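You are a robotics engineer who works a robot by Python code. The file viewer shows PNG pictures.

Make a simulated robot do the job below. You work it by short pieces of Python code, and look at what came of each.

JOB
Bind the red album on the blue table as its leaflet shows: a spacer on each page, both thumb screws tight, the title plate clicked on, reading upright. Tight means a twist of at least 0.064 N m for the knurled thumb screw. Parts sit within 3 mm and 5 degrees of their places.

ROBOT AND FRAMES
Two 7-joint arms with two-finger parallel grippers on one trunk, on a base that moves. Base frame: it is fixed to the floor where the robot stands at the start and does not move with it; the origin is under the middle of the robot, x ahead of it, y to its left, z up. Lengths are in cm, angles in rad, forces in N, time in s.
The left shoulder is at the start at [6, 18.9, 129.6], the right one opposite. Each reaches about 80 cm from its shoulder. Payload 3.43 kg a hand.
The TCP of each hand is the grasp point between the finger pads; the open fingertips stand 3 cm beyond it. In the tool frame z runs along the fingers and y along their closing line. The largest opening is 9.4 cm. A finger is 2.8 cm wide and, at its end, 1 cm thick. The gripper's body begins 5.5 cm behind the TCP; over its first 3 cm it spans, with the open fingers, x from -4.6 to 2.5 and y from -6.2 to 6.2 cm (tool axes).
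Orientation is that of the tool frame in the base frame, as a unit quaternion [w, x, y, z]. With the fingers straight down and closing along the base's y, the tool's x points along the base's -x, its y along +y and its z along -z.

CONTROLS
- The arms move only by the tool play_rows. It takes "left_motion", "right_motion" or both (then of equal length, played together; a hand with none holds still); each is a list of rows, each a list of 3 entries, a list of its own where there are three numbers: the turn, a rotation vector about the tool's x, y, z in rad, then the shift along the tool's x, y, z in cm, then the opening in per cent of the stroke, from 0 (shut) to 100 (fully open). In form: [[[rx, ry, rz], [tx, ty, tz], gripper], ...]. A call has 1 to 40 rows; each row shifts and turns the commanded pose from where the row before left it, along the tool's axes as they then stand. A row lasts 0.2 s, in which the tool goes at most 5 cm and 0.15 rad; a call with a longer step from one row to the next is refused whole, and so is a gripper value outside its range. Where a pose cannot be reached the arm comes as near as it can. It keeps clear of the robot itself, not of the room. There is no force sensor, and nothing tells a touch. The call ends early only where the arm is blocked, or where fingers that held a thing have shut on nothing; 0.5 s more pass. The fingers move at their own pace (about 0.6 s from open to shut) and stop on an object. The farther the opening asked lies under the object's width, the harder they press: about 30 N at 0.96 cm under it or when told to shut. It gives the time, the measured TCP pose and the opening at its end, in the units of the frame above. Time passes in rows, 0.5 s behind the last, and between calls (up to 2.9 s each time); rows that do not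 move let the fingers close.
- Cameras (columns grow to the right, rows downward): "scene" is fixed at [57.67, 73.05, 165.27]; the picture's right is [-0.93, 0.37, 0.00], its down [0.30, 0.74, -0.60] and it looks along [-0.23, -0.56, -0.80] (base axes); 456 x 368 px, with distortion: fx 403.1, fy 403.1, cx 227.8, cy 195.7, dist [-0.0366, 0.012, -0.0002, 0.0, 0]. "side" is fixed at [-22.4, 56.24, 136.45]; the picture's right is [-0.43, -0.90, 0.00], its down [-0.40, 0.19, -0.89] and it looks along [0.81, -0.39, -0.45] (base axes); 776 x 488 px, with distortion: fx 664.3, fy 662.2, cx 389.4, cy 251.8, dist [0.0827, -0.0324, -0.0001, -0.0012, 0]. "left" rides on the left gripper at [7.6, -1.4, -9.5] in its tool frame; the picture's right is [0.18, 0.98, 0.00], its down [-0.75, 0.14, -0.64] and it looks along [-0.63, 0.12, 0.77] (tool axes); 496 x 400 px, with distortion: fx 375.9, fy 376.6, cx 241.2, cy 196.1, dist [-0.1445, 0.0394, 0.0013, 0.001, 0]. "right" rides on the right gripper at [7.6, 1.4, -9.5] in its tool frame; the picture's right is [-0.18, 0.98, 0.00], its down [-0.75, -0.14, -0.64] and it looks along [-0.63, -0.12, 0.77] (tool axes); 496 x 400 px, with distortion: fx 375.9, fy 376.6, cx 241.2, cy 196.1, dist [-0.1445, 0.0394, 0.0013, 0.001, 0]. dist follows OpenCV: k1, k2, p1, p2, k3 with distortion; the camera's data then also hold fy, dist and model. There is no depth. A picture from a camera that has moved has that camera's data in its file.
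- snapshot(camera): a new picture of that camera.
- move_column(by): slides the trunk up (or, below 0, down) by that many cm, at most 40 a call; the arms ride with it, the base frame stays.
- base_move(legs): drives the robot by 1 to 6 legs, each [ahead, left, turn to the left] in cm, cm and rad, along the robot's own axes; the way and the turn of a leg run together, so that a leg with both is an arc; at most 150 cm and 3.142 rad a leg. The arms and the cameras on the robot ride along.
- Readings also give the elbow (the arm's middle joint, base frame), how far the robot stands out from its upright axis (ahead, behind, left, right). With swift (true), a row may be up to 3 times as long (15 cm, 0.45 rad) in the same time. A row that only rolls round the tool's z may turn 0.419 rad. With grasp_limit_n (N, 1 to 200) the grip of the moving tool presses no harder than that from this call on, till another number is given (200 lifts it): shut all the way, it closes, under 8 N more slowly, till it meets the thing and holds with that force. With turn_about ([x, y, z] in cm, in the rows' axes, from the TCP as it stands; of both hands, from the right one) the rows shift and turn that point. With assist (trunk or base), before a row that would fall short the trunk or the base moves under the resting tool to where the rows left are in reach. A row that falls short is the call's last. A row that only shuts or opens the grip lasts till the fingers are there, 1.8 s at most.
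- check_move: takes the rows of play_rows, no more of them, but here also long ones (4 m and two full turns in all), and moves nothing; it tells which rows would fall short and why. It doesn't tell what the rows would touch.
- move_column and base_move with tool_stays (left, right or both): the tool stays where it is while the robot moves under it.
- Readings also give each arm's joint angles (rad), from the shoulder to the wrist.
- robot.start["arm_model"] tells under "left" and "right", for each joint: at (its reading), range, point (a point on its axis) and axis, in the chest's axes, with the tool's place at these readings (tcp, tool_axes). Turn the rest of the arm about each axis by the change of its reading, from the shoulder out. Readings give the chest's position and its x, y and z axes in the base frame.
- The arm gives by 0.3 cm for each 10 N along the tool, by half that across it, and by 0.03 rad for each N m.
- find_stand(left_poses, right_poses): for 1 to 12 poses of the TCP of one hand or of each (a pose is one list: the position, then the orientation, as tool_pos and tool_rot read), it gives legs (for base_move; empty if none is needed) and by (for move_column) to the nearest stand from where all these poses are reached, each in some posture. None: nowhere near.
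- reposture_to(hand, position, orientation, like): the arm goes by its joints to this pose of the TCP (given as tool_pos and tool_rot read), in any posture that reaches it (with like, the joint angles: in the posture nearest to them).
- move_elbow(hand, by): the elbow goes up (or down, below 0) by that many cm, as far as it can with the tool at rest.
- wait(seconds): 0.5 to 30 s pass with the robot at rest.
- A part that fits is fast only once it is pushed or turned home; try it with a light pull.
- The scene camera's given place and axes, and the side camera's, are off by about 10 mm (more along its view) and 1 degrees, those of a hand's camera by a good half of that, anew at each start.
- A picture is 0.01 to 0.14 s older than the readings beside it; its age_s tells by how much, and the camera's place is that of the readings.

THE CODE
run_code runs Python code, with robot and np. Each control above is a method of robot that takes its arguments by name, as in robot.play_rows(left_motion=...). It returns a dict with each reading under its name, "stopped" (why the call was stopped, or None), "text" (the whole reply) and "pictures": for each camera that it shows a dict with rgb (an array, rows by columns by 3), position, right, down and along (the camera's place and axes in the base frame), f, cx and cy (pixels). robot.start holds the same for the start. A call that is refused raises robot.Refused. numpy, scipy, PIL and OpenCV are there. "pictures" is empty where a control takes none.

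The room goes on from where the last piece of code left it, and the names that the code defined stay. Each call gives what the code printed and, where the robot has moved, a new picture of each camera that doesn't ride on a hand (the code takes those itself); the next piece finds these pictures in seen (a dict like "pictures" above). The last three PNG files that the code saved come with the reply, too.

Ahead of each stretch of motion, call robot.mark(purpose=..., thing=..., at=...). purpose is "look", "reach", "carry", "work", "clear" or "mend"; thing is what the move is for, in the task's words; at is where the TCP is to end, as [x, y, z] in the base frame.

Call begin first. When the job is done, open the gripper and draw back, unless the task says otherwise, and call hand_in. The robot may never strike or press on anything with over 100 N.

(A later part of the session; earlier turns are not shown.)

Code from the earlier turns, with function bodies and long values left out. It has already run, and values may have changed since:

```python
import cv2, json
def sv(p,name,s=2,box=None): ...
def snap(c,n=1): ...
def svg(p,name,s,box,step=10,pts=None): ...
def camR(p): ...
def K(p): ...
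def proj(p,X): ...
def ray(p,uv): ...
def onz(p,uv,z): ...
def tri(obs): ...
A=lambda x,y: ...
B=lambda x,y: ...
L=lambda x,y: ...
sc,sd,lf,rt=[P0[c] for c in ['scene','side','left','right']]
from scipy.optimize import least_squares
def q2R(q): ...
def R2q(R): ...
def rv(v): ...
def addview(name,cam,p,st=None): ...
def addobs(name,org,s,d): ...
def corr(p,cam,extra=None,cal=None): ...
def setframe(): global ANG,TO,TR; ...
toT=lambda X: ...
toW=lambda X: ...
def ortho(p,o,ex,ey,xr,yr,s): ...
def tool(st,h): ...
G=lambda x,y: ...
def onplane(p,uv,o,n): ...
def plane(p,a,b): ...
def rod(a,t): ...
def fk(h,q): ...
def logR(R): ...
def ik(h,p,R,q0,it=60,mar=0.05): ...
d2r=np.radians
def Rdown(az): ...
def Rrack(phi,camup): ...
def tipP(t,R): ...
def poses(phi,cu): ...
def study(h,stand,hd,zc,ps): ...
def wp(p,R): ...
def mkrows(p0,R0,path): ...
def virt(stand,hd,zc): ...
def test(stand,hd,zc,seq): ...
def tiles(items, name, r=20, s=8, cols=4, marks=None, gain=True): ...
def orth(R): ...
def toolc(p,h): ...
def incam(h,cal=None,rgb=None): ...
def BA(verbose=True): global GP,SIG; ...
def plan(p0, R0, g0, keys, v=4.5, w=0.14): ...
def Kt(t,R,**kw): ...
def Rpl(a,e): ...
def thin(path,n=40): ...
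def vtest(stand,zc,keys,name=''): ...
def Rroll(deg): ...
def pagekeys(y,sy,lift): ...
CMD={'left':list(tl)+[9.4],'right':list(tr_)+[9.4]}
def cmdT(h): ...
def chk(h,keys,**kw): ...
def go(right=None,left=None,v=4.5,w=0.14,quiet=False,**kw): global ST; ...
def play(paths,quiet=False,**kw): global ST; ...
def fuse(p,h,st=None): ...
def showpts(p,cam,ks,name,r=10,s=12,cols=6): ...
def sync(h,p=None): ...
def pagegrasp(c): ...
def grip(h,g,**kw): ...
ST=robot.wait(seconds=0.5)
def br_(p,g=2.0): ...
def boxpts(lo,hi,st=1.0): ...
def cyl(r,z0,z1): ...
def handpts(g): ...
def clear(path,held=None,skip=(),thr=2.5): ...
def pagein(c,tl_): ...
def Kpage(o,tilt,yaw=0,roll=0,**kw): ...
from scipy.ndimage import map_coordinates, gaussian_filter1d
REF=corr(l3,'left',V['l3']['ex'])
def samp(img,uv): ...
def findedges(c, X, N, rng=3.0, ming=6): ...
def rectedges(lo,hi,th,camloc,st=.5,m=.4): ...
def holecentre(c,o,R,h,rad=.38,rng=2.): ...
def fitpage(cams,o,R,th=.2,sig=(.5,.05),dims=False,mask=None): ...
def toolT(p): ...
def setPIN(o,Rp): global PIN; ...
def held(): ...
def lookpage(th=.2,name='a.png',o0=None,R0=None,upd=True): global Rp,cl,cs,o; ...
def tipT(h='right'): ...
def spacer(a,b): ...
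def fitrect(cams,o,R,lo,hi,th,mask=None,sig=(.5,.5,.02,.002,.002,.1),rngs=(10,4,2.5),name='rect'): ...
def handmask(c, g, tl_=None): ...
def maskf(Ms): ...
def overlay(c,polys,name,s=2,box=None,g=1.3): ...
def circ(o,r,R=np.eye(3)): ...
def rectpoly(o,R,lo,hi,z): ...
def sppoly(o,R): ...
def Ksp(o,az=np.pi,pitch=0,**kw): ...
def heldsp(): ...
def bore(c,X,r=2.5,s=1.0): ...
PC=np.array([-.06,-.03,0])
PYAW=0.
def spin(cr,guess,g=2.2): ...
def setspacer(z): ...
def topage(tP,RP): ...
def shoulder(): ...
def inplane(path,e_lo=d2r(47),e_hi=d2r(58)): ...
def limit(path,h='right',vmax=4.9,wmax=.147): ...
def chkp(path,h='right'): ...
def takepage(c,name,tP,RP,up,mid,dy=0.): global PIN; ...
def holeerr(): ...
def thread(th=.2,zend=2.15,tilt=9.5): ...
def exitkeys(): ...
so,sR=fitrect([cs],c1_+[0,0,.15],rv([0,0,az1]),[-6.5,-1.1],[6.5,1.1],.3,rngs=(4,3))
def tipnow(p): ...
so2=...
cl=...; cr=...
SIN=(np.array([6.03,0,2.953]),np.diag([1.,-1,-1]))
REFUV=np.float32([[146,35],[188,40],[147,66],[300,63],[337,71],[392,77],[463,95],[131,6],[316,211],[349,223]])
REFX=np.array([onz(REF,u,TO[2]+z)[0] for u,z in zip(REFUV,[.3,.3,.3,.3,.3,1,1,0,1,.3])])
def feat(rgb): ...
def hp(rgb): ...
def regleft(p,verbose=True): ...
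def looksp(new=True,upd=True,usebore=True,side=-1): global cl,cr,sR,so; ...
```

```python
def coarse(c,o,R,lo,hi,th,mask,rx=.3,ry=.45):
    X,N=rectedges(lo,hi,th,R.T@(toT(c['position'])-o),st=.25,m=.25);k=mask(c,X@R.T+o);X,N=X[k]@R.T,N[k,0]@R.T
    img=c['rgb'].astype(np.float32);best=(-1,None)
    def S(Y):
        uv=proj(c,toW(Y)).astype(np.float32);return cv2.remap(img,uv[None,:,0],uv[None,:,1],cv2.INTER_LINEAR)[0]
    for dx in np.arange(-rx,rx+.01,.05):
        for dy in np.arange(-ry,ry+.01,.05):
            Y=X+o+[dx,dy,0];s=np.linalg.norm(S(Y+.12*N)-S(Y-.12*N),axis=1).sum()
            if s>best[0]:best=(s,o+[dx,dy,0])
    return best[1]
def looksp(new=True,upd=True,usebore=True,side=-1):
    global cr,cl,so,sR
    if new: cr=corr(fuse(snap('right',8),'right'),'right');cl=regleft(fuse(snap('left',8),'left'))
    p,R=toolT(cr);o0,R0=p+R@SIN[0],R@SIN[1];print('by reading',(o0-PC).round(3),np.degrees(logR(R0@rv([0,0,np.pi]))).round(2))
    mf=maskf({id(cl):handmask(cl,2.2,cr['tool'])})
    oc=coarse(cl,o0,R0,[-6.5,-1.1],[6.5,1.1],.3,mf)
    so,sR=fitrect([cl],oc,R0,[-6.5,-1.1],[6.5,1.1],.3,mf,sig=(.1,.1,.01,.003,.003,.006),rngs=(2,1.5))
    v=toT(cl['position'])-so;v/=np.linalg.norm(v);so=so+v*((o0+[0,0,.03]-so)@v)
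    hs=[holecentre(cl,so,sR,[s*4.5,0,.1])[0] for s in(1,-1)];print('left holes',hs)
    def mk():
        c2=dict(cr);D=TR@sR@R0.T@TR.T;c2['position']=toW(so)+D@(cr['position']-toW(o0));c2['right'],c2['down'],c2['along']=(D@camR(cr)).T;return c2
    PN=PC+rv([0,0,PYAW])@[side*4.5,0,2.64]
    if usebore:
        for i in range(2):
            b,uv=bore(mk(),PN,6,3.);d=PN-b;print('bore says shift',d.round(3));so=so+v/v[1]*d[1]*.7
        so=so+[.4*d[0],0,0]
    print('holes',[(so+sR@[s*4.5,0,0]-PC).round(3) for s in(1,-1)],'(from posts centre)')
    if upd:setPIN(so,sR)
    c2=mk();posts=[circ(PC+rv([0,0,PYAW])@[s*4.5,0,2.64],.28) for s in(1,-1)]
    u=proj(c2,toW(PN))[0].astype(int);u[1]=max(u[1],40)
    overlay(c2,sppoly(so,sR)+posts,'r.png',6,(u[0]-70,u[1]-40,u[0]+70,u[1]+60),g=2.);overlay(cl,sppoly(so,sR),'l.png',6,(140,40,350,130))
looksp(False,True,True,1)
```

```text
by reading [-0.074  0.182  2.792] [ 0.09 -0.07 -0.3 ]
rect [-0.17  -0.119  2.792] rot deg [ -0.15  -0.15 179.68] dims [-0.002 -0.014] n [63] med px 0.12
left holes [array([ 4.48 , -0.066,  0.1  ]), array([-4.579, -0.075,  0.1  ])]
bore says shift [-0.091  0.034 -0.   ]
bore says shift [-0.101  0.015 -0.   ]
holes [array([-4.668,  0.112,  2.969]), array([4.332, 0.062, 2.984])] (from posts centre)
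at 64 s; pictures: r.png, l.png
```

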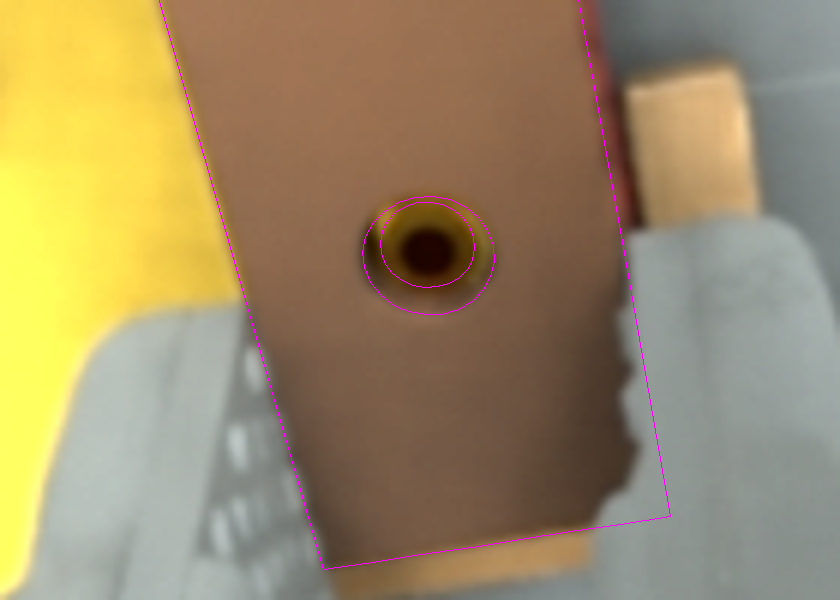

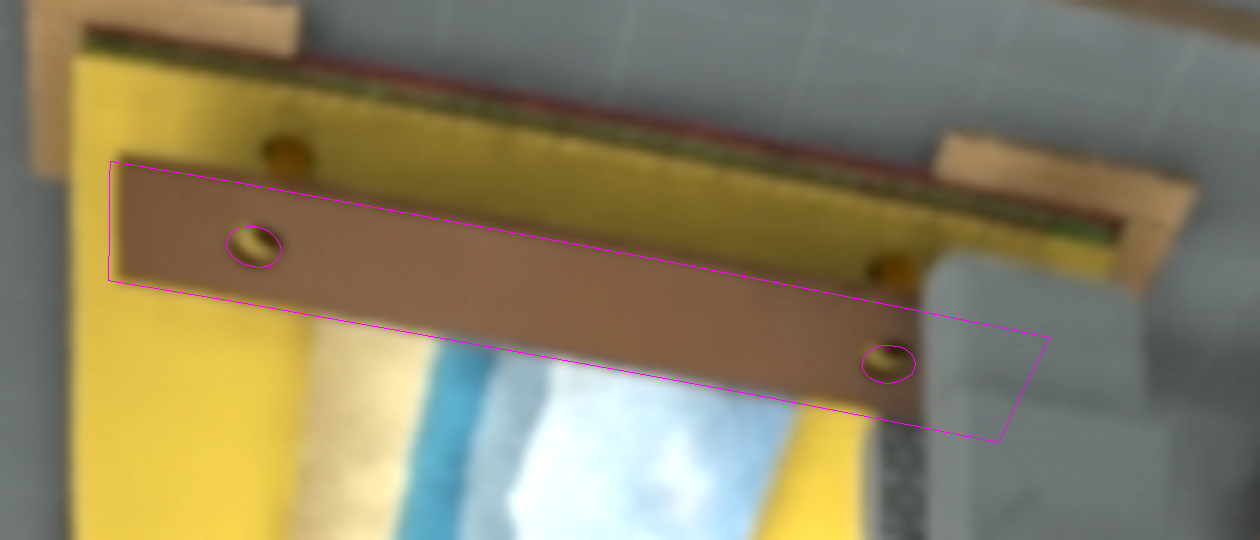

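```python
go(right=[Ksp(PC+[-.04,0,2.94],v=.3,b=.3),Ksp(PC+[-.04,0,2.45],v=.3)]);looksp(True,True,True,1)
```

```text
right t 64.5 tip [6.13 0.03 2.33] err [0.16 0.   0.21] [ 0.004 -0.003 -0.002] grip 2.09 q [-0.67  1.46  0.26  0.74  0.    0.68  0.66]
reg 3 shift [-0.46  0.63] rms 0.07
by reading [0.111 0.007 2.348] [-0.    0.02  0.17]
rect [ 0.017 -0.466  2.348] rot deg [  -0.03   -0.01 -179.72] dims [-0.003  0.101] n [76] med px 0.12
left holes [array([ 4.482, -0.318,  0.1  ]), array([-4.448, -0.329,  0.1  ])]
bore says shift [-0.115  0.185 -0.   ]
bore says shift [-0.189  0.128 -0.   ]
holes [array([-4.543, -0.017,  2.813]), array([4.457, 0.028, 2.81 ])] (from posts centre)
at 65 s; pictures: scene, side, r.png, l.png
```

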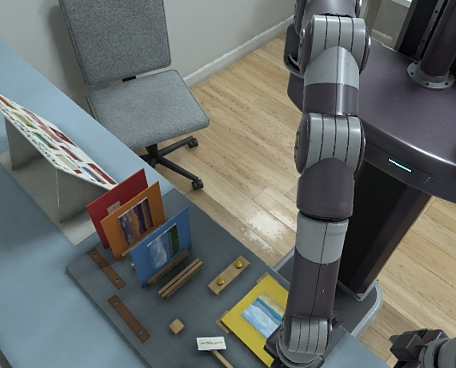

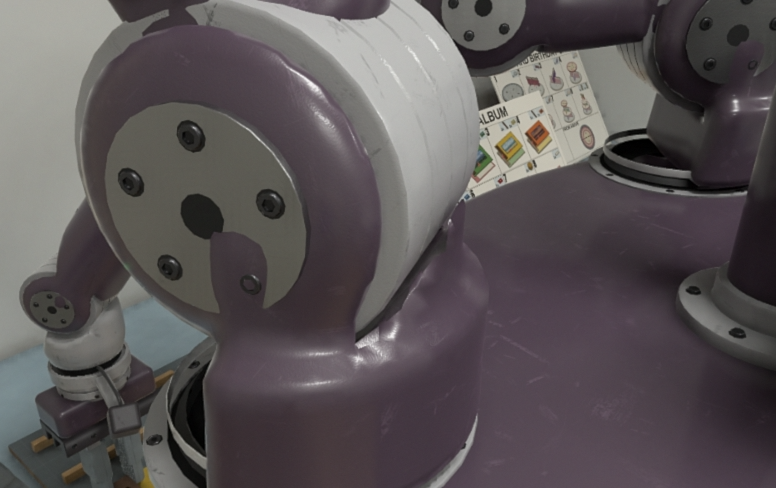

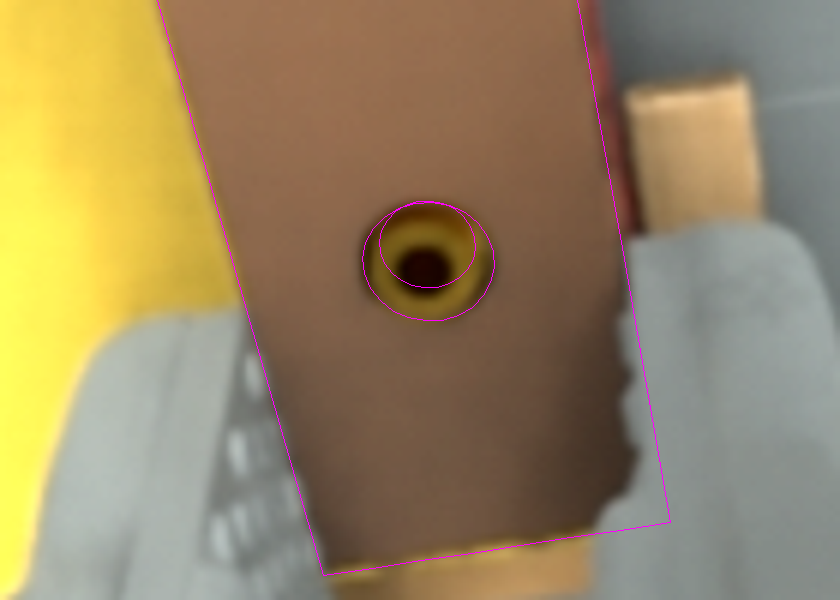

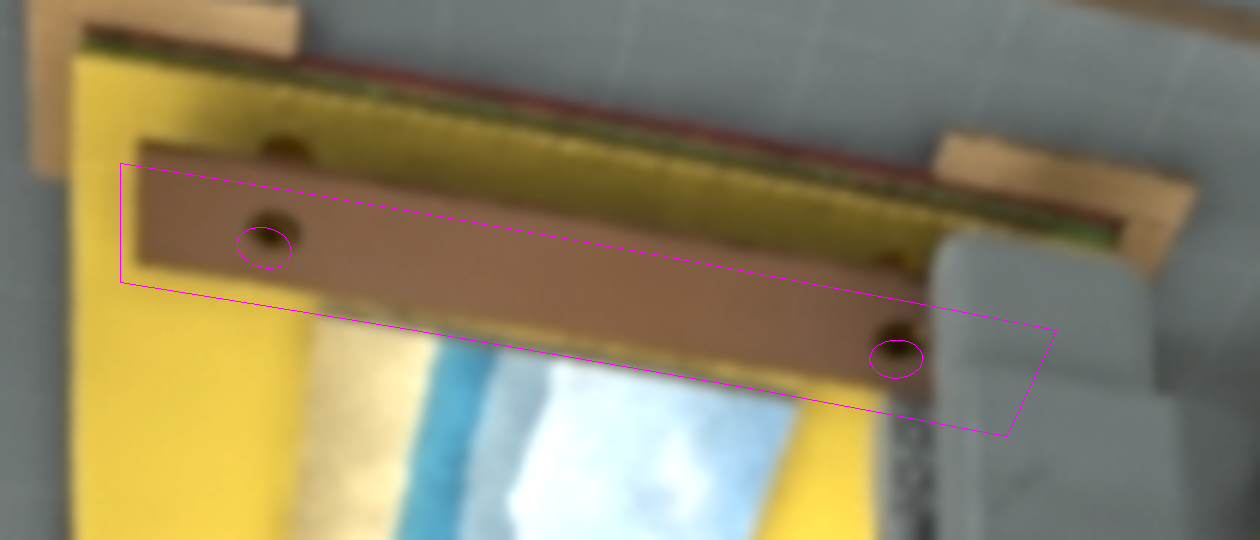

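```python
def lowerspacer(dz,dxy=(0,0)):
    t,R=tipT()
    if go(right=[Kt(t+[dxy[0],dxy[1],-dz],R,v=.5)]):
        robot.mark(purpose='clear',thing='spacer',at=[float(x) for x in toW(cmdT('right')[0]+[0,0,5])])
        return grip('right',3.1)
if lowerspacer(1.1):
    tO,RO,upO=pagegrasp('O');sync('right');t,R=tipT()
    kr=[Kt(t+[0,0,3.5],R,v=2.5,b=1.5),Kt([-3,-16,19],Rpl(.35,d2r(90)),b=3),Kt([-5,-30,23],Rpl(0,d2r(62)),g=3.0,b=3),Kt(tO+[-3.7,0,3.7],RO,v=3.5)]
    path=limit(inplane(plan(*cmdT('right'),kr,w=.12,v=4.2),d2r(50),d2r(64)));clear(path,None)
    fut=plan(*path[-1],[Kt(tO,RO),Kt(tO+[-1,0,21],RO),Kt([-2,-30,33],Rroll(36)),Kt([-4.3,-14.4,5],Rroll(79))])
    if chkp(path+fut):
        robot.mark(purpose='reach',thing='orange page',at=[float(x) for x in toW(Kt(tO,RO)['p'])])
        play({'right':path})
        r14=fuse(snap('right',6),'right');sv(r14,'r.png');showpts(r14,'right',['Otn','Otf','Rtn','Btn'],'a.png',r=14)
        cl=regleft(fuse(snap('left',8),'left'));print([bore(cl,[s*4.5,0,2.64])[0] for s in(-1,1)]);sv(cl,'l.png')
```

```text
right t 65.7 tip [6.1  0.05 1.08] err [0.13 0.02 0.06] [ 0.004 -0.001 -0.002] grip 2.09 q [-0.67  1.52  0.24  0.7   0.    0.69  0.66]
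right t 66.3 tip [6.06 0.01 1.07] err [ 0.09 -0.02  0.05] [ 0.002 -0.001 -0.002] grip 3.07 q [-0.67  1.51  0.24  0.7   0.    0.69  0.66]
O [ -0.554 -43.831  17.609] [ 14.654 -43.848  17.596] 0.9948673395953619
near: {('hand', 'board'): (1.28, 0), ('hand', 'table'): (2.28, 0), ('hand', 'postF'): (1.17, 1), ('hand', 'pageO'): (1.82, 17), ('hand', 'pageR'): (2.4, 17)}
38 rows: every row is in reach
right t 70.5 tip [ -1.46 -43.85  19.56] err [-0.4   0.03  0.17] [-0.004  0.004 -0.003] grip 3.07 q [ 0.64  0.25  1.14  1.87 -0.56 -0.88 -0.13]
reg 9 shift [-0.15 -0.05] rms 0.08
[array([-4.522,  0.023,  2.64 ]), array([4.381, 0.267, 2.64 ])]
at 71 s; pictures: scene, side, r.png, a.png, l.png
```

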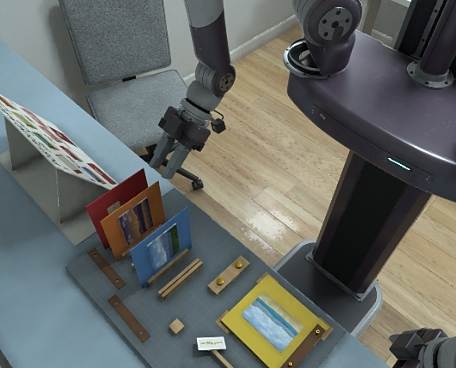

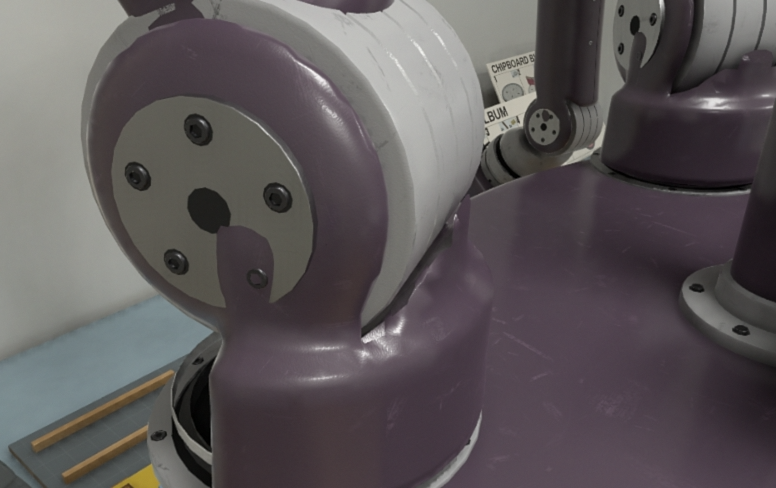

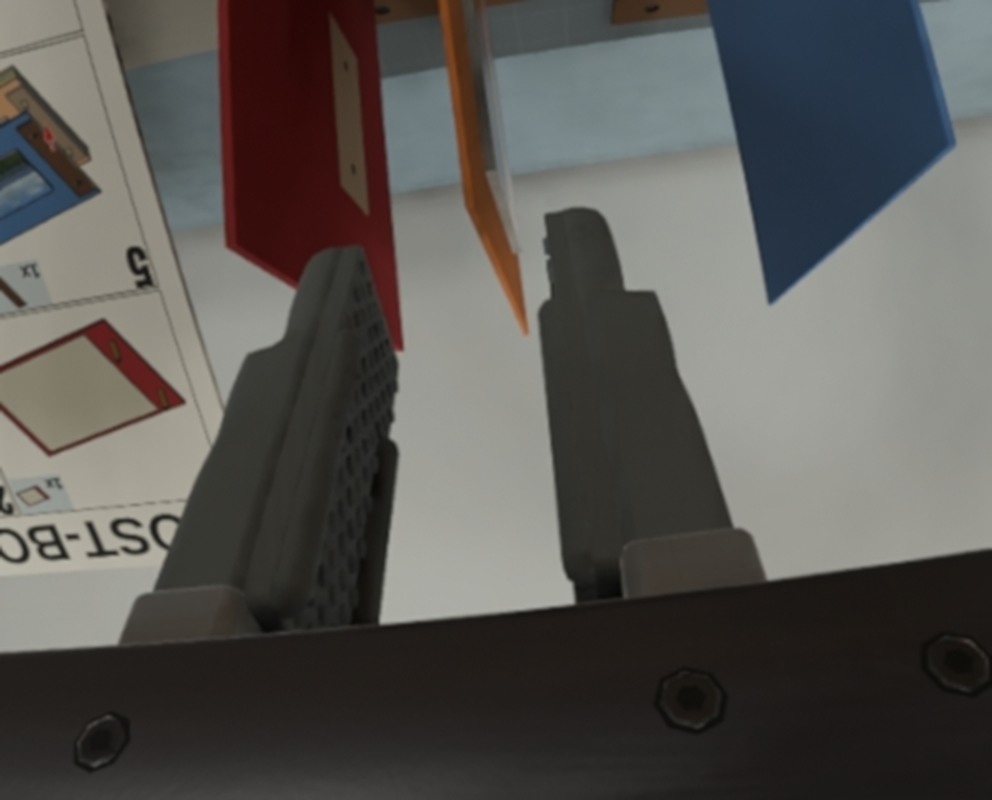

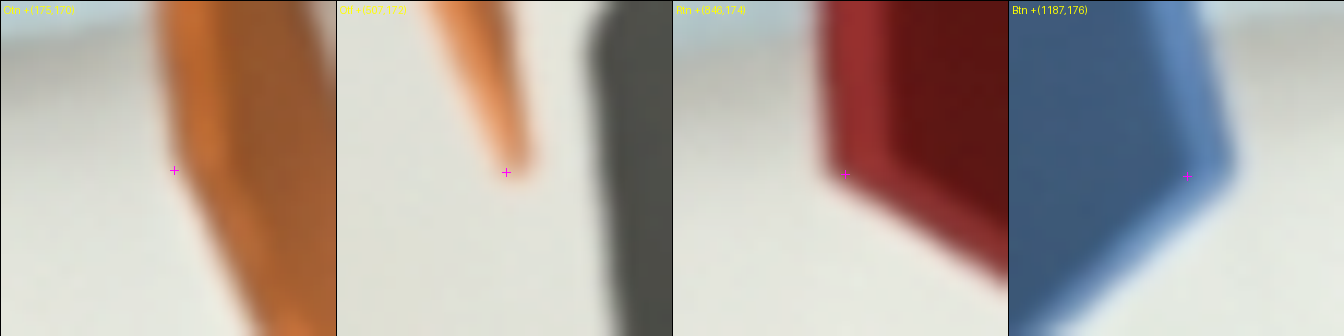

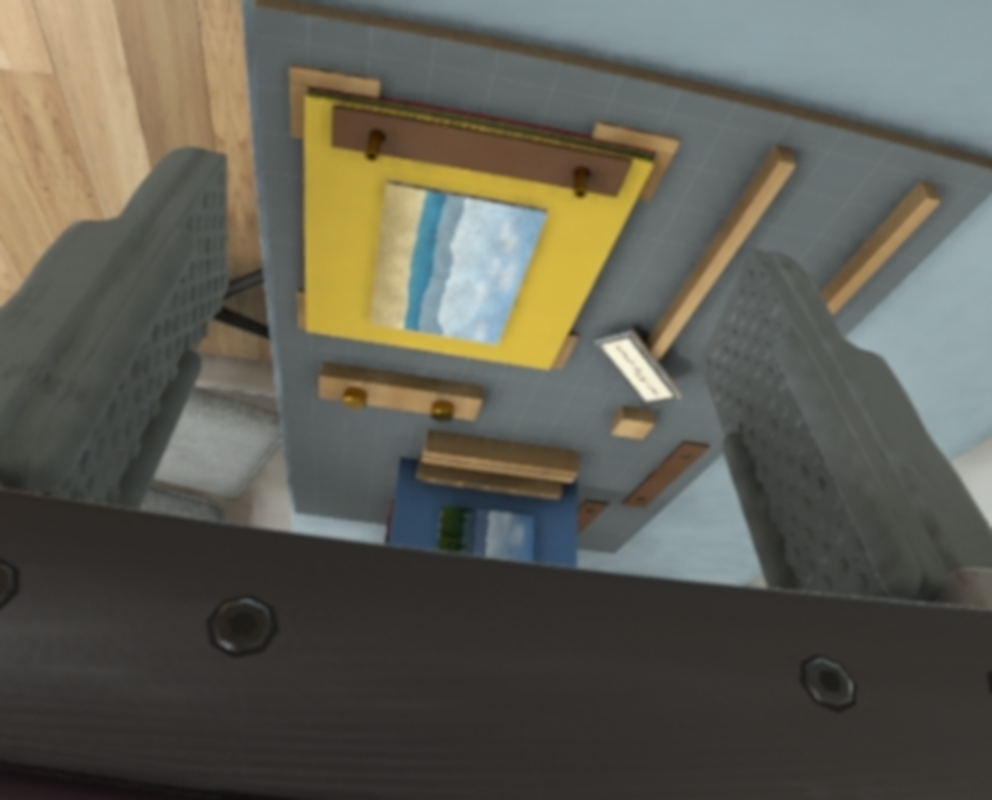

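```python
def postsscene(c):
    out=[]
    for s in(-1,1):
        u=proj(c,toW(PC+[s*4.5,0,2.64]))[0]
        for it in range(4):
            xs=np.arange(-2.6,2.61,.2);U,W=np.meshgrid(xs,xs);g=map_coordinates(c['rgb'][...,1].astype(float),[u[1]+W,u[0]+U],order=1,mode='nearest')
            w=np.clip(g-95,0,50)*(U**2+W**2<2.6**2);u=u+[(w*U).sum()/w.sum(),(w*W).sum()/w.sum()]
        out.append(toT(onz(c,u,TO[2]+2.64)[0]))
    return np.array(out)
cs=corr(snap('scene',12),'scene');p0_=postsscene(corr(sc,'scene'));print(p0_,postsscene(cs))
tiles([(c,proj(c,toW(PC+[s*4.5,0,2.64]))[0],'p') for c in(cl,cs) for s in(-1,1)],'a.png',r=12,s=14)
r14=fuse(snap('right',6),'right');sync('right',r14)
path,ok=takepage('O','orange page',tO,RO,upO,[Kt([1.7,-43.3,33],Rroll(4),v=4),Kt([0,-39,37],Rroll(16),v=4,w=.12),Kt([-2,-29,31],Rroll(42),v=4,w=.12,b=3)],.06)
```

```text
[[-4.521  0.029  2.64 ]
 [ 4.508  0.033  2.64 ]] [[-4.546 -0.032  2.64 ]
 [ 4.473  0.017  2.64 ]]
right t 72.4 tip [  2.74 -43.5   15.7 ] err [ 0.1  0.3 -0. ] [ 0.004 -0.    -0.001] grip 3.07 q [ 0.53  0.45  1.13  1.66 -0.48 -0.87 -0.08]
right t 73.0 tip [  2.97 -43.67  15.57] err [ 0.33  0.14 -0.12] [ 0.002  0.003 -0.002] grip 0.48 q [ 0.53  0.45  1.13  1.65 -0.48 -0.86 -0.08]
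near: {('hand', 'pageR'): (2.57, 0), ('held', 'board'): (0.11, 0), ('held', 'pageB'): (2.94, 7), ('held', 'postN'): (0.9, 20), ('held', 'postF'): (0.91, 20), ('hand', 'screwblock'): (1.82, 20), ('hand', 'board'): (2.23, 20), ('hand', 'screwN'): (2.83, 20)}
21 rows: every row is in reach
at 73 s; pictures: scene, side, a.png, r.png
```

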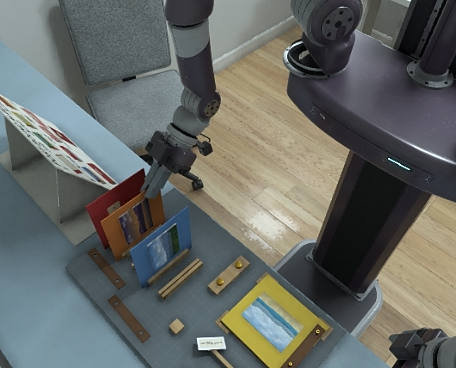

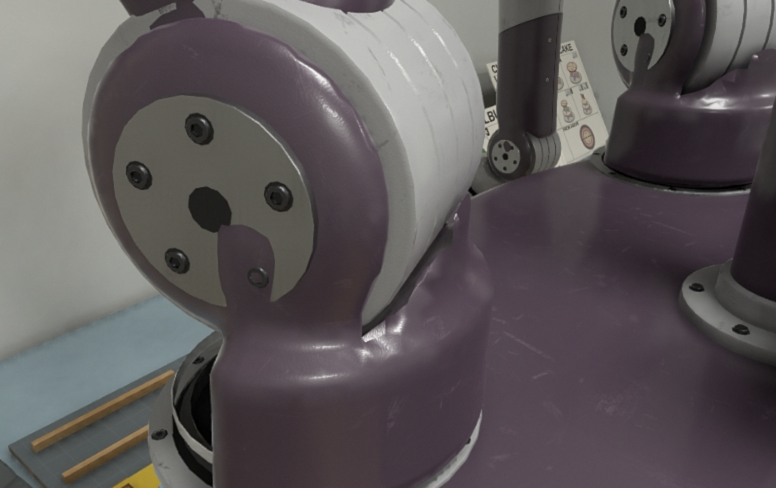

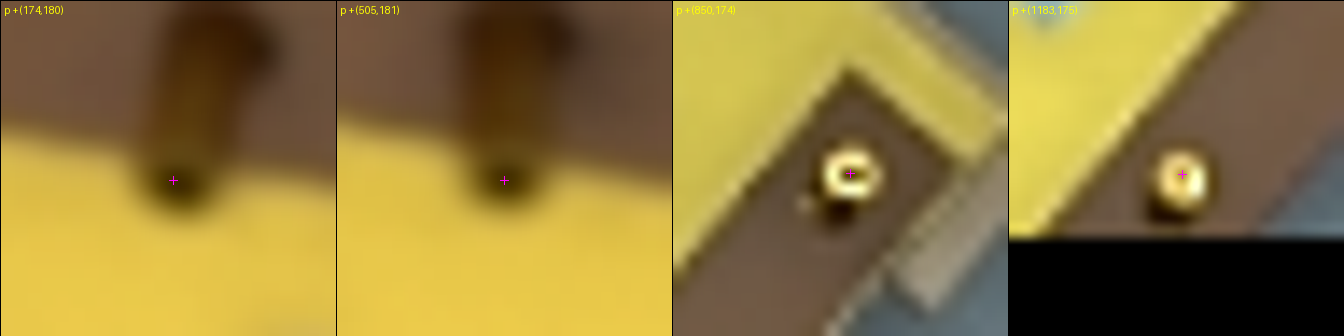

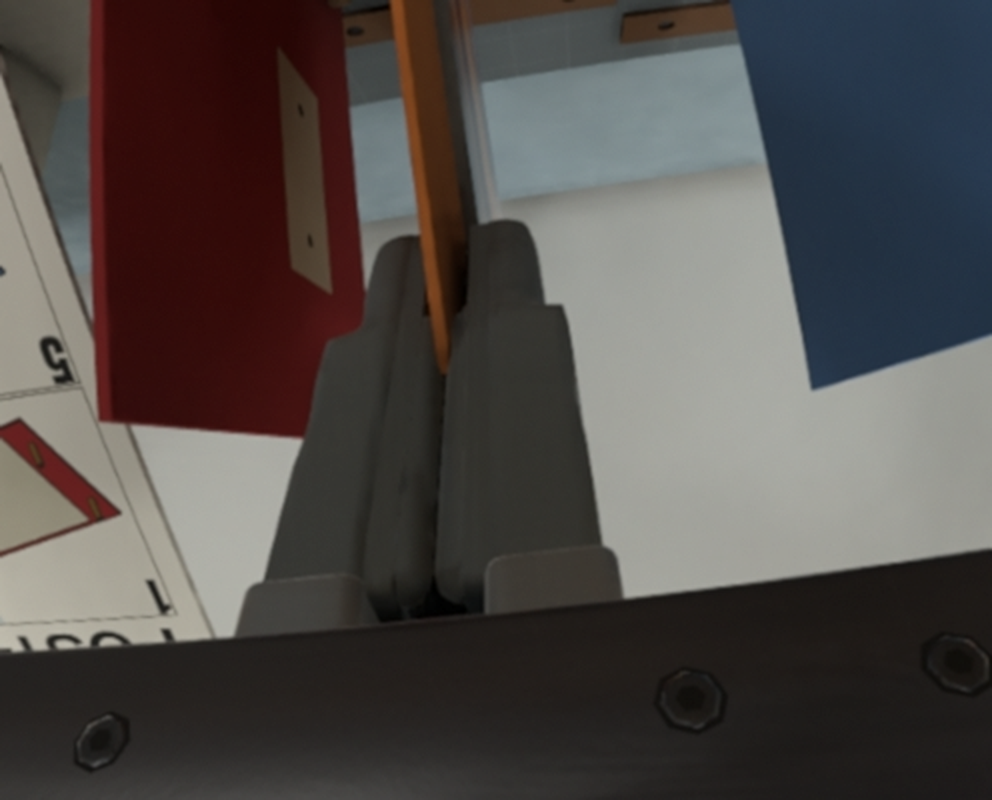

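```python
PC=np.array([-.04,-.035,0]);PYAW=.003
CMD['right'][0]=CMD['right'][0]+TR@[.22,.22,-.07]
t,R=tipT()
kr=[Kt(t+[0,-.22,.1],RO,v=1,b=.3),Kt(t+[0,-.22,0]+3.2*upO,RO,v=1.6,b=1),Kt([1.7,-43.3,33],Rroll(4),v=4),Kt([0,-39,37],Rroll(16),v=4,w=.12),Kt([-2,-29,31],Rroll(42),v=4,w=.12,b=3),Kpage(PC+[0,-.5,7.5],9.5,v=4,w=.12),Kpage(PC+[0,0,3.9],9,v=1.5)]
path=plan(*cmdT('right'),kr);clear(path,held(),skip=['railO','table'],thr=3)
if chkp(path):
    robot.mark(purpose='carry',thing='orange page',at=[float(x) for x in toW(Kpage(PC+[0,0,1.9],11)['p'])])
    play({'right':path});lookpage()
```

```text
near: {('hand', 'pageR'): (2.58, 1), ('held', 'board'): (0.0, 0), ('held', 'postN'): (1.1, 22), ('held', 'postF'): (1.1, 22), ('hand', 'screwblock'): (1.95, 22), ('hand', 'board'): (2.41, 22), ('hand', 'screwN'): (2.84, 22)}
23 rows: every row is in reach
right t 78.1 tip [ -4.17 -14.59   6.36] err [-0.2  -0.2   0.06] [ 0.001 -0.003  0.001] grip 0.48 q [-0.03  1.56  0.94  1.12 -0.77 -1.83  1.14]
reg 7 shift [-0.36  0.3 ] rms 0.12
page o [-0.077 -0.141  4.163] rot deg [-9.05 -0.34 -0.01] dims [-0.019  0.   ] n [106, 92] med px 0.08
holes [array([-4.577, -0.143,  4.136]), array([ 4.423, -0.14 ,  4.189])]
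at 78 s; pictures: scene, side, a.png
```

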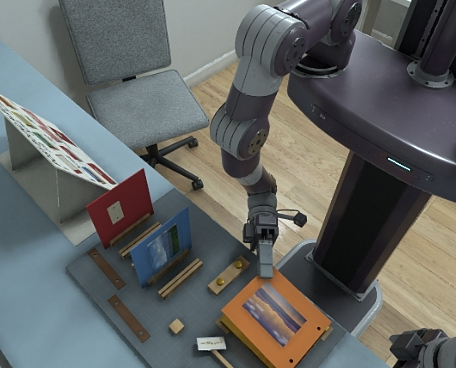

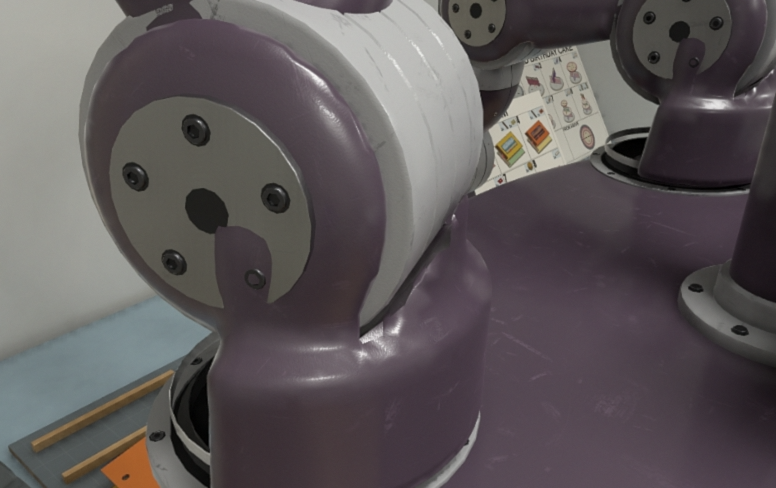

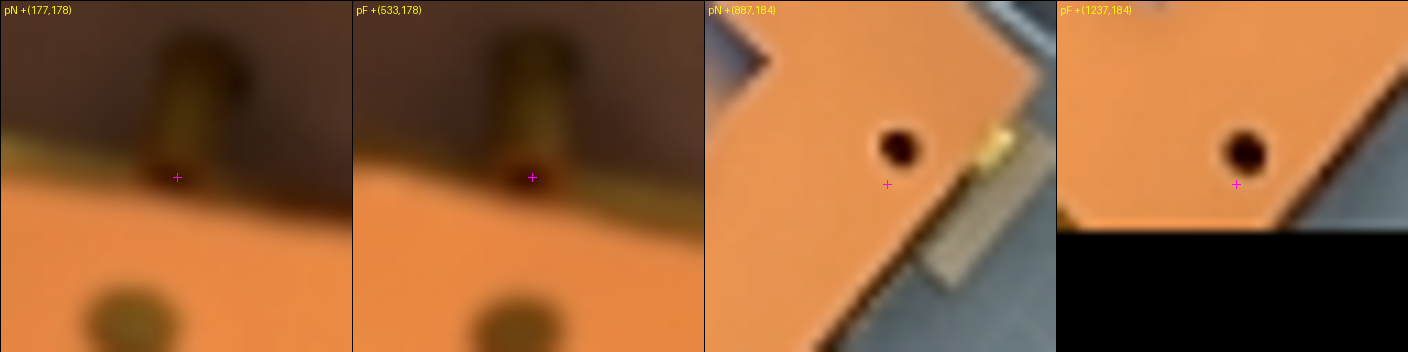

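```python
def thread(th=.2,zend=2.05,tilt=9.,tilt2=10.,roll2=-1.8):
    lookpage(th)
    go(right=[Kpage(PC+[0,0,2.92+th/2],tilt,PYAW,v=.6,w=.02)]);lookpage(th);print('err',holeerr())
    if holeerr()<.13:
        kr=[Kpage(PC+[0,0,2.78+th/2],tilt,PYAW,v=.5,b=.5),Kpage(PC+[0,0,2.45],tilt,PYAW,v=.4,b=.5),Kpage(PC+[0,0,zend],tilt2,PYAW,roll=d2r(roll2),v=.4,w=.015)]
        clear(plan(*cmdT('right'),kr),None,thr=1.5)
        go(right=kr);lookpage(th);print('err',holeerr())
thread()
```

```text
reg 7 shift [-0.36  0.31] rms 0.12
page o [-0.079 -0.141  4.161] rot deg [-9.04 -0.34  0.  ] dims [-0.019  0.001] n [106, 92] med px 0.08
holes [array([-4.578, -0.143,  4.135]), array([ 4.421, -0.139,  4.188])]
right t 79.2 tip [ -3.88 -14.4    5.17] err [ 0.   -0.11 -0.01] [ 0.003 -0.004 -0.002] grip 0.48 q [-0.04  1.61  0.92  1.08 -0.76 -1.81  1.17]
reg 6 shift [-0.37  0.31] rms 0.14
page o [ 0.149 -0.011  3.042] rot deg [-8.71 -0.02  0.04] dims [-0.01  -0.003] n [106, 92] med px 0.07
holes [array([-4.351, -0.015,  3.041]), array([ 4.649, -0.007,  3.044])]
err 0.19232550215818636
at 79 s; pictures: scene, side, a.png
```

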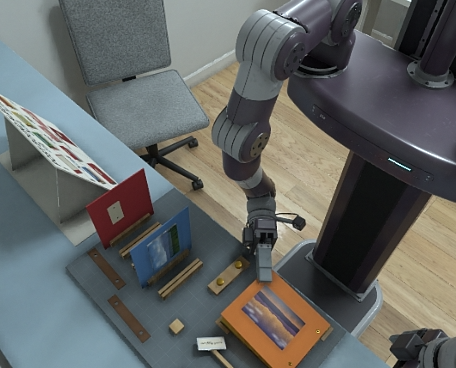

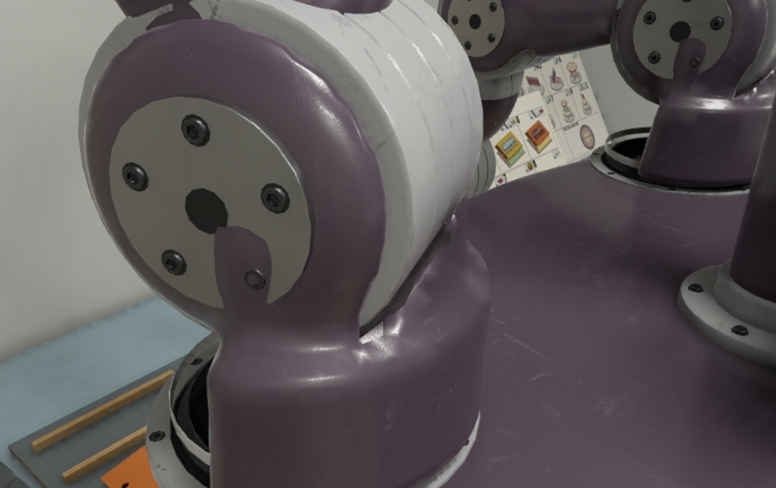

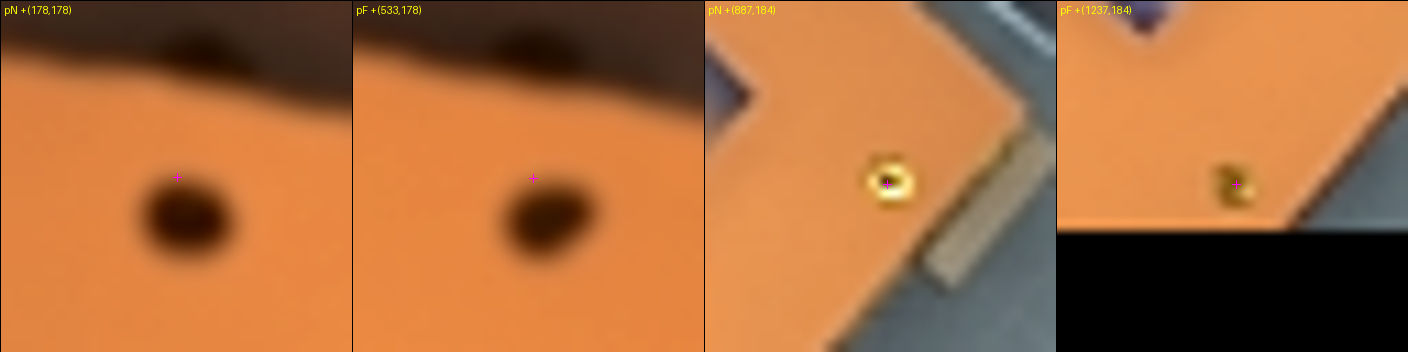

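```python
go(right=[Kpage(PC+[0.02,0,2.92],9,PYAW,v=.3,b=.3),Kpage(PC+[0.02,0,2.4],9,PYAW,v=.35)]);lookpage();print(holeerr())
```

```text
right t 80.6 tip [ -4.08 -14.46   4.69] err [-0.06 -0.15  0.08] [ 0.    -0.005  0.001] grip 0.48 q [-0.03  1.63  0.91  1.06 -0.78 -1.8   1.16]
reg 7 shift [-0.32  0.33] rms 0.13
page o [-0.113 -0.016  2.582] rot deg [-8.06  0.64  0.36] dims [-0.01 -0.  ] n [105, 93] med px 0.07
holes [array([-4.612, -0.04 ,  2.634]), array([4.387, 0.008, 2.53 ])]
0.07873745843464287
at 81 s; pictures: scene, side, a.png
```

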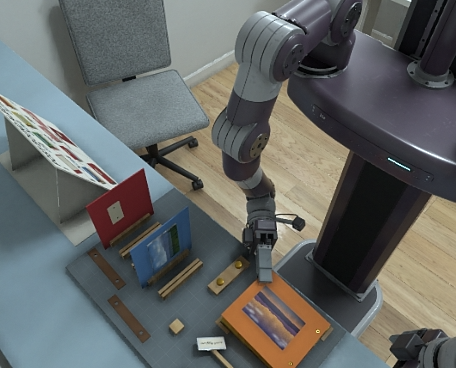

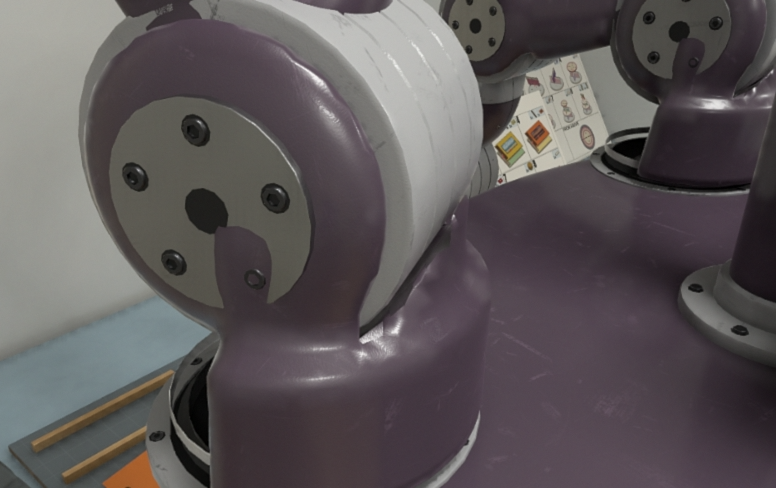

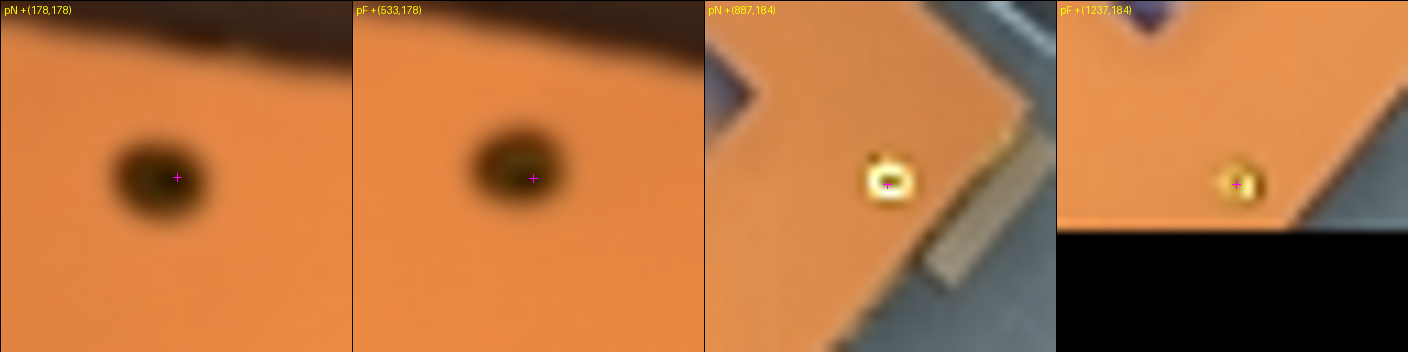

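```python
go(right=[Kpage(PC+[0.0,0,2.58],8.1,PYAW,roll=d2r(.6),v=.3,b=.3),Kpage(PC+[0,0,2.25],9.4,PYAW,roll=d2r(-.8),v=.3,w=.012)]);lookpage();print(holeerr())
```

```text
right t 82.3 tip [ -4.05 -14.39   4.37] err [-0.04 -0.11 -0.14] [ 0.004 -0.006  0.002] grip 0.48 q [-0.04  1.64  0.91  1.05 -0.77 -1.8   1.14]
reg 7 shift [-0.27  0.28] rms 0.16
page o [-0.013  0.001  2.266] rot deg [-8.73 -0.14  0.23] dims [-0.007  0.001] n [106, 92] med px 0.07
holes [array([-4.513, -0.018,  2.257]), array([4.487, 0.02 , 2.276])]
0.04935011866788738
at 82 s; pictures: scene, side, a.png
```

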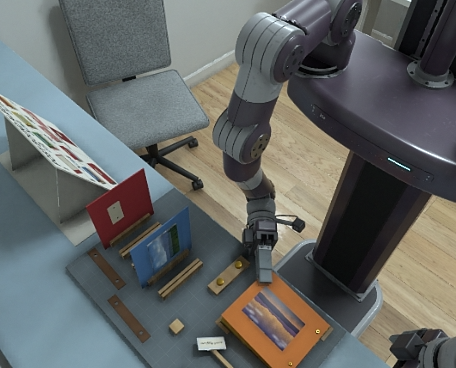

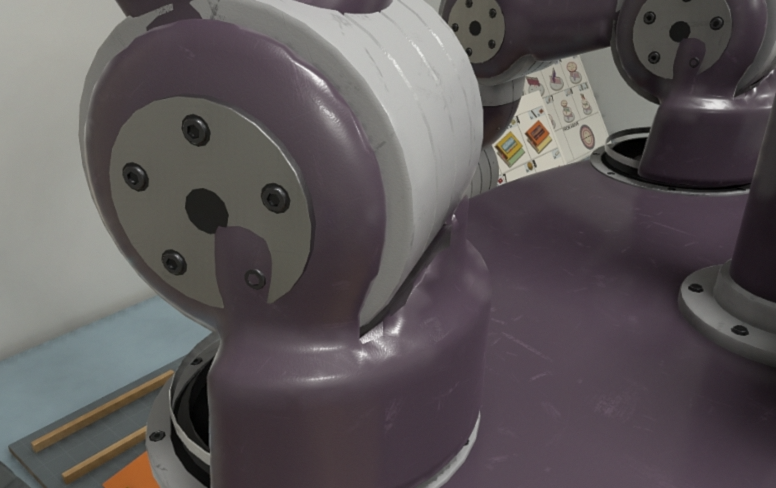

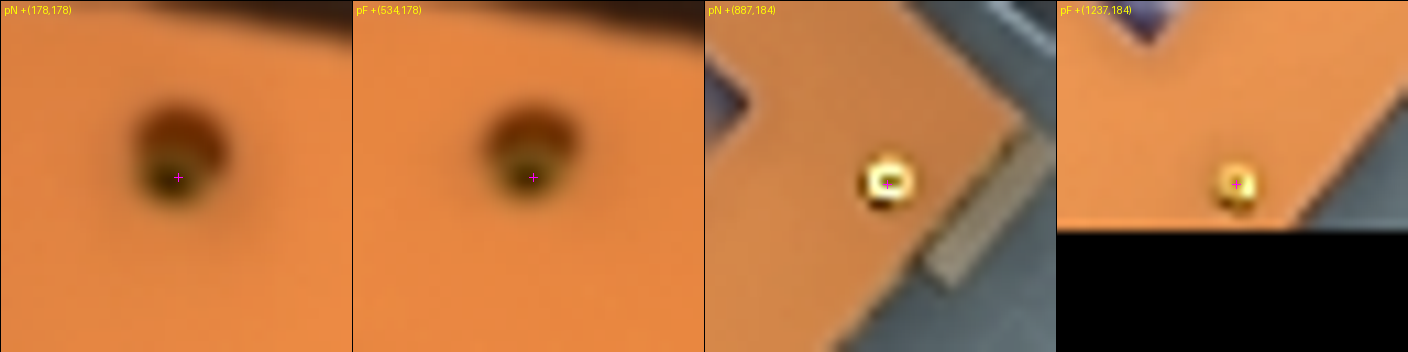

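```python
kr=[Kpage(PC+[0,0,2.05],9.8,PYAW,roll=d2r(-1.6),v=.3,w=.015)];clear(plan(*cmdT('right'),kr),None,thr=1.5)
if go(right=kr):
    robot.mark(purpose='clear',thing='orange page',at=[float(x) for x in toW(cmdT('right')[0]+[0,-4,0])])
    grip('right',1.5);lookpage(upd=False,o0=[0,0,1.8],R0=rv(d2r([-7.5,1.2,0])))
    c3_,az3=spacer('S3l','S3r');so,sR=fitrect([cs],c3_+[0,0,.15],rv([0,0,az3]),[-6.5,-1.1],[6.5,1.1],.3,rngs=(4,3));print(c3_,np.degrees(az3))
    sync('right');RS=Rdown(az3);g3=c3_+.7*RS[:,0]
    kr=exitkeys()+[Kt([2,-22,10],Rpl(.2,d2r(50))@rv([0,0,1.3]),g=3.4,v=4,w=.13,b=3),Kt([18,-25,7],RS,v=4,w=.13,b=2),Kt(g3+[0,0,3.0],RS,v=2.5)]
    path=limit(inplane(plan(*cmdT('right'),kr)));clear(path,None);ok=chkp(path+plan(*path[-1],[Kt(g3,RS)]))
```

```text
near: {('hand', 'board'): (0.65, 3), ('hand', 'table'): (1.34, 3), ('hand', 'screwblock'): (1.19, 3)}
right t 83.4 tip [ -4.11 -14.37   4.39] err [-0.06 -0.09 -0.06] [ 0.001 -0.006  0.003] grip 0.48 q [-0.04  1.64  0.91  1.04 -0.76 -1.8   1.11]
right t 83.9 tip [ -4.1 -14.4   4.4] err [-0.05 -0.12 -0.04] [-0.001 -0.002  0.003] grip 1.53 q [-0.04  1.64  0.91  1.04 -0.76 -1.8   1.11]
reg 7 shift [-0.33  0.32] rms 0.13
page o [-0.044 -0.026  1.802] rot deg [-7.83  1.44  0.16] dims [-0.004  0.004] n [106, 92] med px 0.07
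holes [array([-4.543, -0.03 ,  1.915]), array([ 4.454, -0.021,  1.688])]
rect [ 20.992 -31.188   0.15 ] rot deg [ 0.   -0.   88.37] dims [-0.007  0.006] n [116] med px 0.04
[ 20.953 -31.256   0.   ] 88.09260077873675
near: {('hand', 'board'): (0.61, 0), ('hand', 'table'): (1.19, 1), ('hand', 'screwblock'): (1.12, 1), ('hand', 'screwN'): (0.73, 3), ('hand', 'pageB'): (1.66, 23)}
26 rows: right hand would fall short: row 25, 26 (row 25: joint 6 at its end (1 is at the shoulder); short by 1.6 cm and 0.0 rad; the last pose is in reach with the trunk moved by -5.0 cm; with assist the robot looks for a place from which the rows are in reach)
at 84 s; pictures: scene, side, a.png
```

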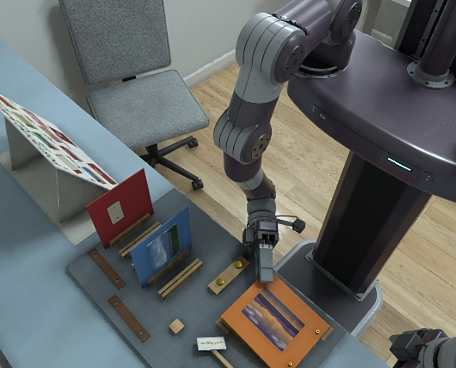

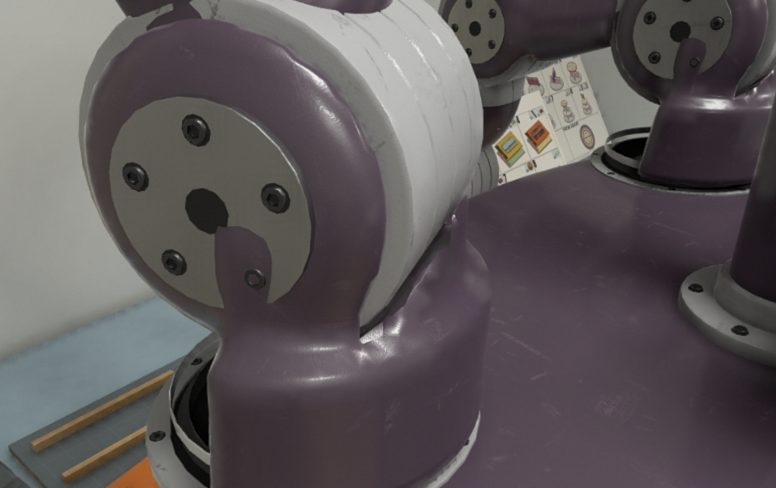

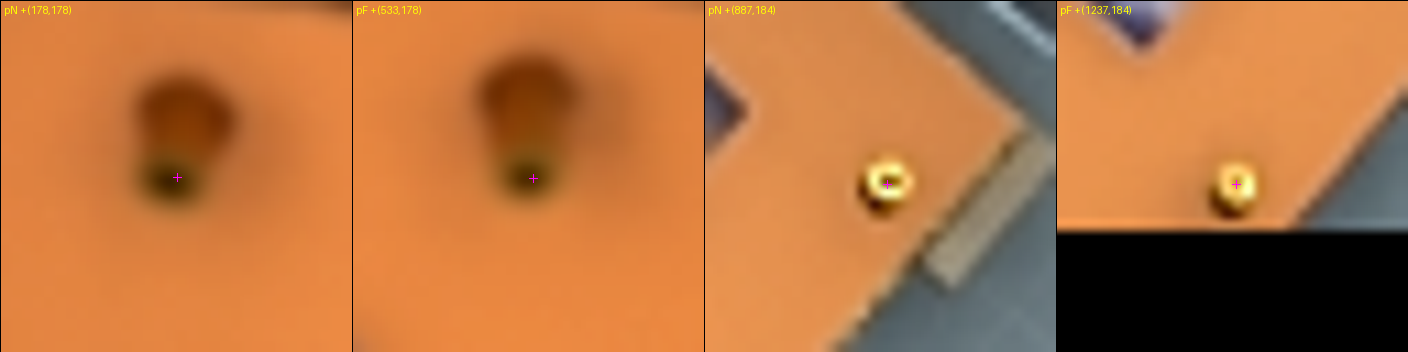

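```python
kr=exitkeys()+[Kt([2,-22,10],Rpl(.2,d2r(50))@rv([0,0,1.3]),g=3.4,v=4,w=.13,b=3),Kt([18,-25,9],RS,v=4,w=.13,b=2),Kt(g3+[0.1,0,7.5],RS,v=2.5)]
path=limit(inplane(plan(*cmdT('right'),kr)));clear(path,None)
if chkp(path):
    play({'right':path[:6]})
    robot.mark(purpose='reach',thing='spacer',at=[float(x) for x in toW(g3+[0,0,3.1])])
    if play({'right':path[6:]}):
        print(ST['chest position'])
        ST=robot.move_column(by=-4.5,tool_stays='left');print(ST['text'])
    r15=fuse(snap('right',8),'right');cr=corr(r15,'right');print(tipnow(r15));lookpage(o0=[0,0,1.5],R0=np.eye(3),upd=False);sv(cl,'l.png');overlay(cr,sppoly(so,sR),'r.png')
```

```text
near: {('hand', 'board'): (0.61, 0), ('hand', 'table'): (1.19, 1), ('hand', 'screwblock'): (1.12, 1), ('hand', 'screwN'): (0.75, 3), ('hand', 'pageB'): (1.75, 23)}
24 rows: every row is in reach
right t 85.6 tip [ -5.97 -19.35   8.12] err [0.03 0.04 0.02] [ 0.004 -0.003 -0.002] grip 1.53 q [ 0.37  1.47  1.02  1.17 -1.14 -1.69  0.85]
right t 89.5 tip [ 21.18 -30.7    7.53] err [ 0.11 -0.17  0.03] [ 0.006  0.002 -0.002] grip 3.34 q [-0.02  1.58 -0.01  0.67  0.01  0.9   1.61]
[0.67, 30.26, 130.0]
time_s: 91.0
left_tool_pos: [26.34, 68.52, 101.34]
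left_tool_rot: [0.144, 0.542, 0.823, -0.095]
left_grip_width: 9.39
left_joint angles: [0.386, 0.209, 1.014, 1.429, 0.524, 0.686, -2.391]
left_elbow: [12.12, 63.64, 143.15]
right_tool_pos: [63.63, 37.67, 87.33]
right_tool_rot: [-0.002, 0.564, 0.826, 0.001]
right_grip_width: 3.34
right_joint angles: [-0.016, 1.606, -0.098, 0.745, 0.005, 0.885, 1.613]
right_elbow: [42.25, 28.11, 122.15]
trunk travel left (down, up): [-82.7, 16.3]
robot x, y, heading: [0.34, 30.55, 0.402]
stands out: [66.2, 26.0, 38.8, 25.5]
chest position: [0.55, 30.26, 125.22]
chest axes: [[0.921, 0.3896, -0.0022], [-0.3896, 0.921, -0.0004], [0.0019, 0.0012, 1.0]]
[ 21.137 -30.416   3.147]
reg 7 shift [-0.63  0.05] rms 0.09
page o [-0.121 -0.018  1.54 ] rot deg [ 0.28  0.31 -0.38] dims [-0.028 -0.008] n [106, 89] med px 0.1
holes [array([-4.621,  0.011,  1.565]), array([ 4.378, -0.048,  1.516])]
at 91 s; pictures: scene, side, a.png, l.png, r.png
```

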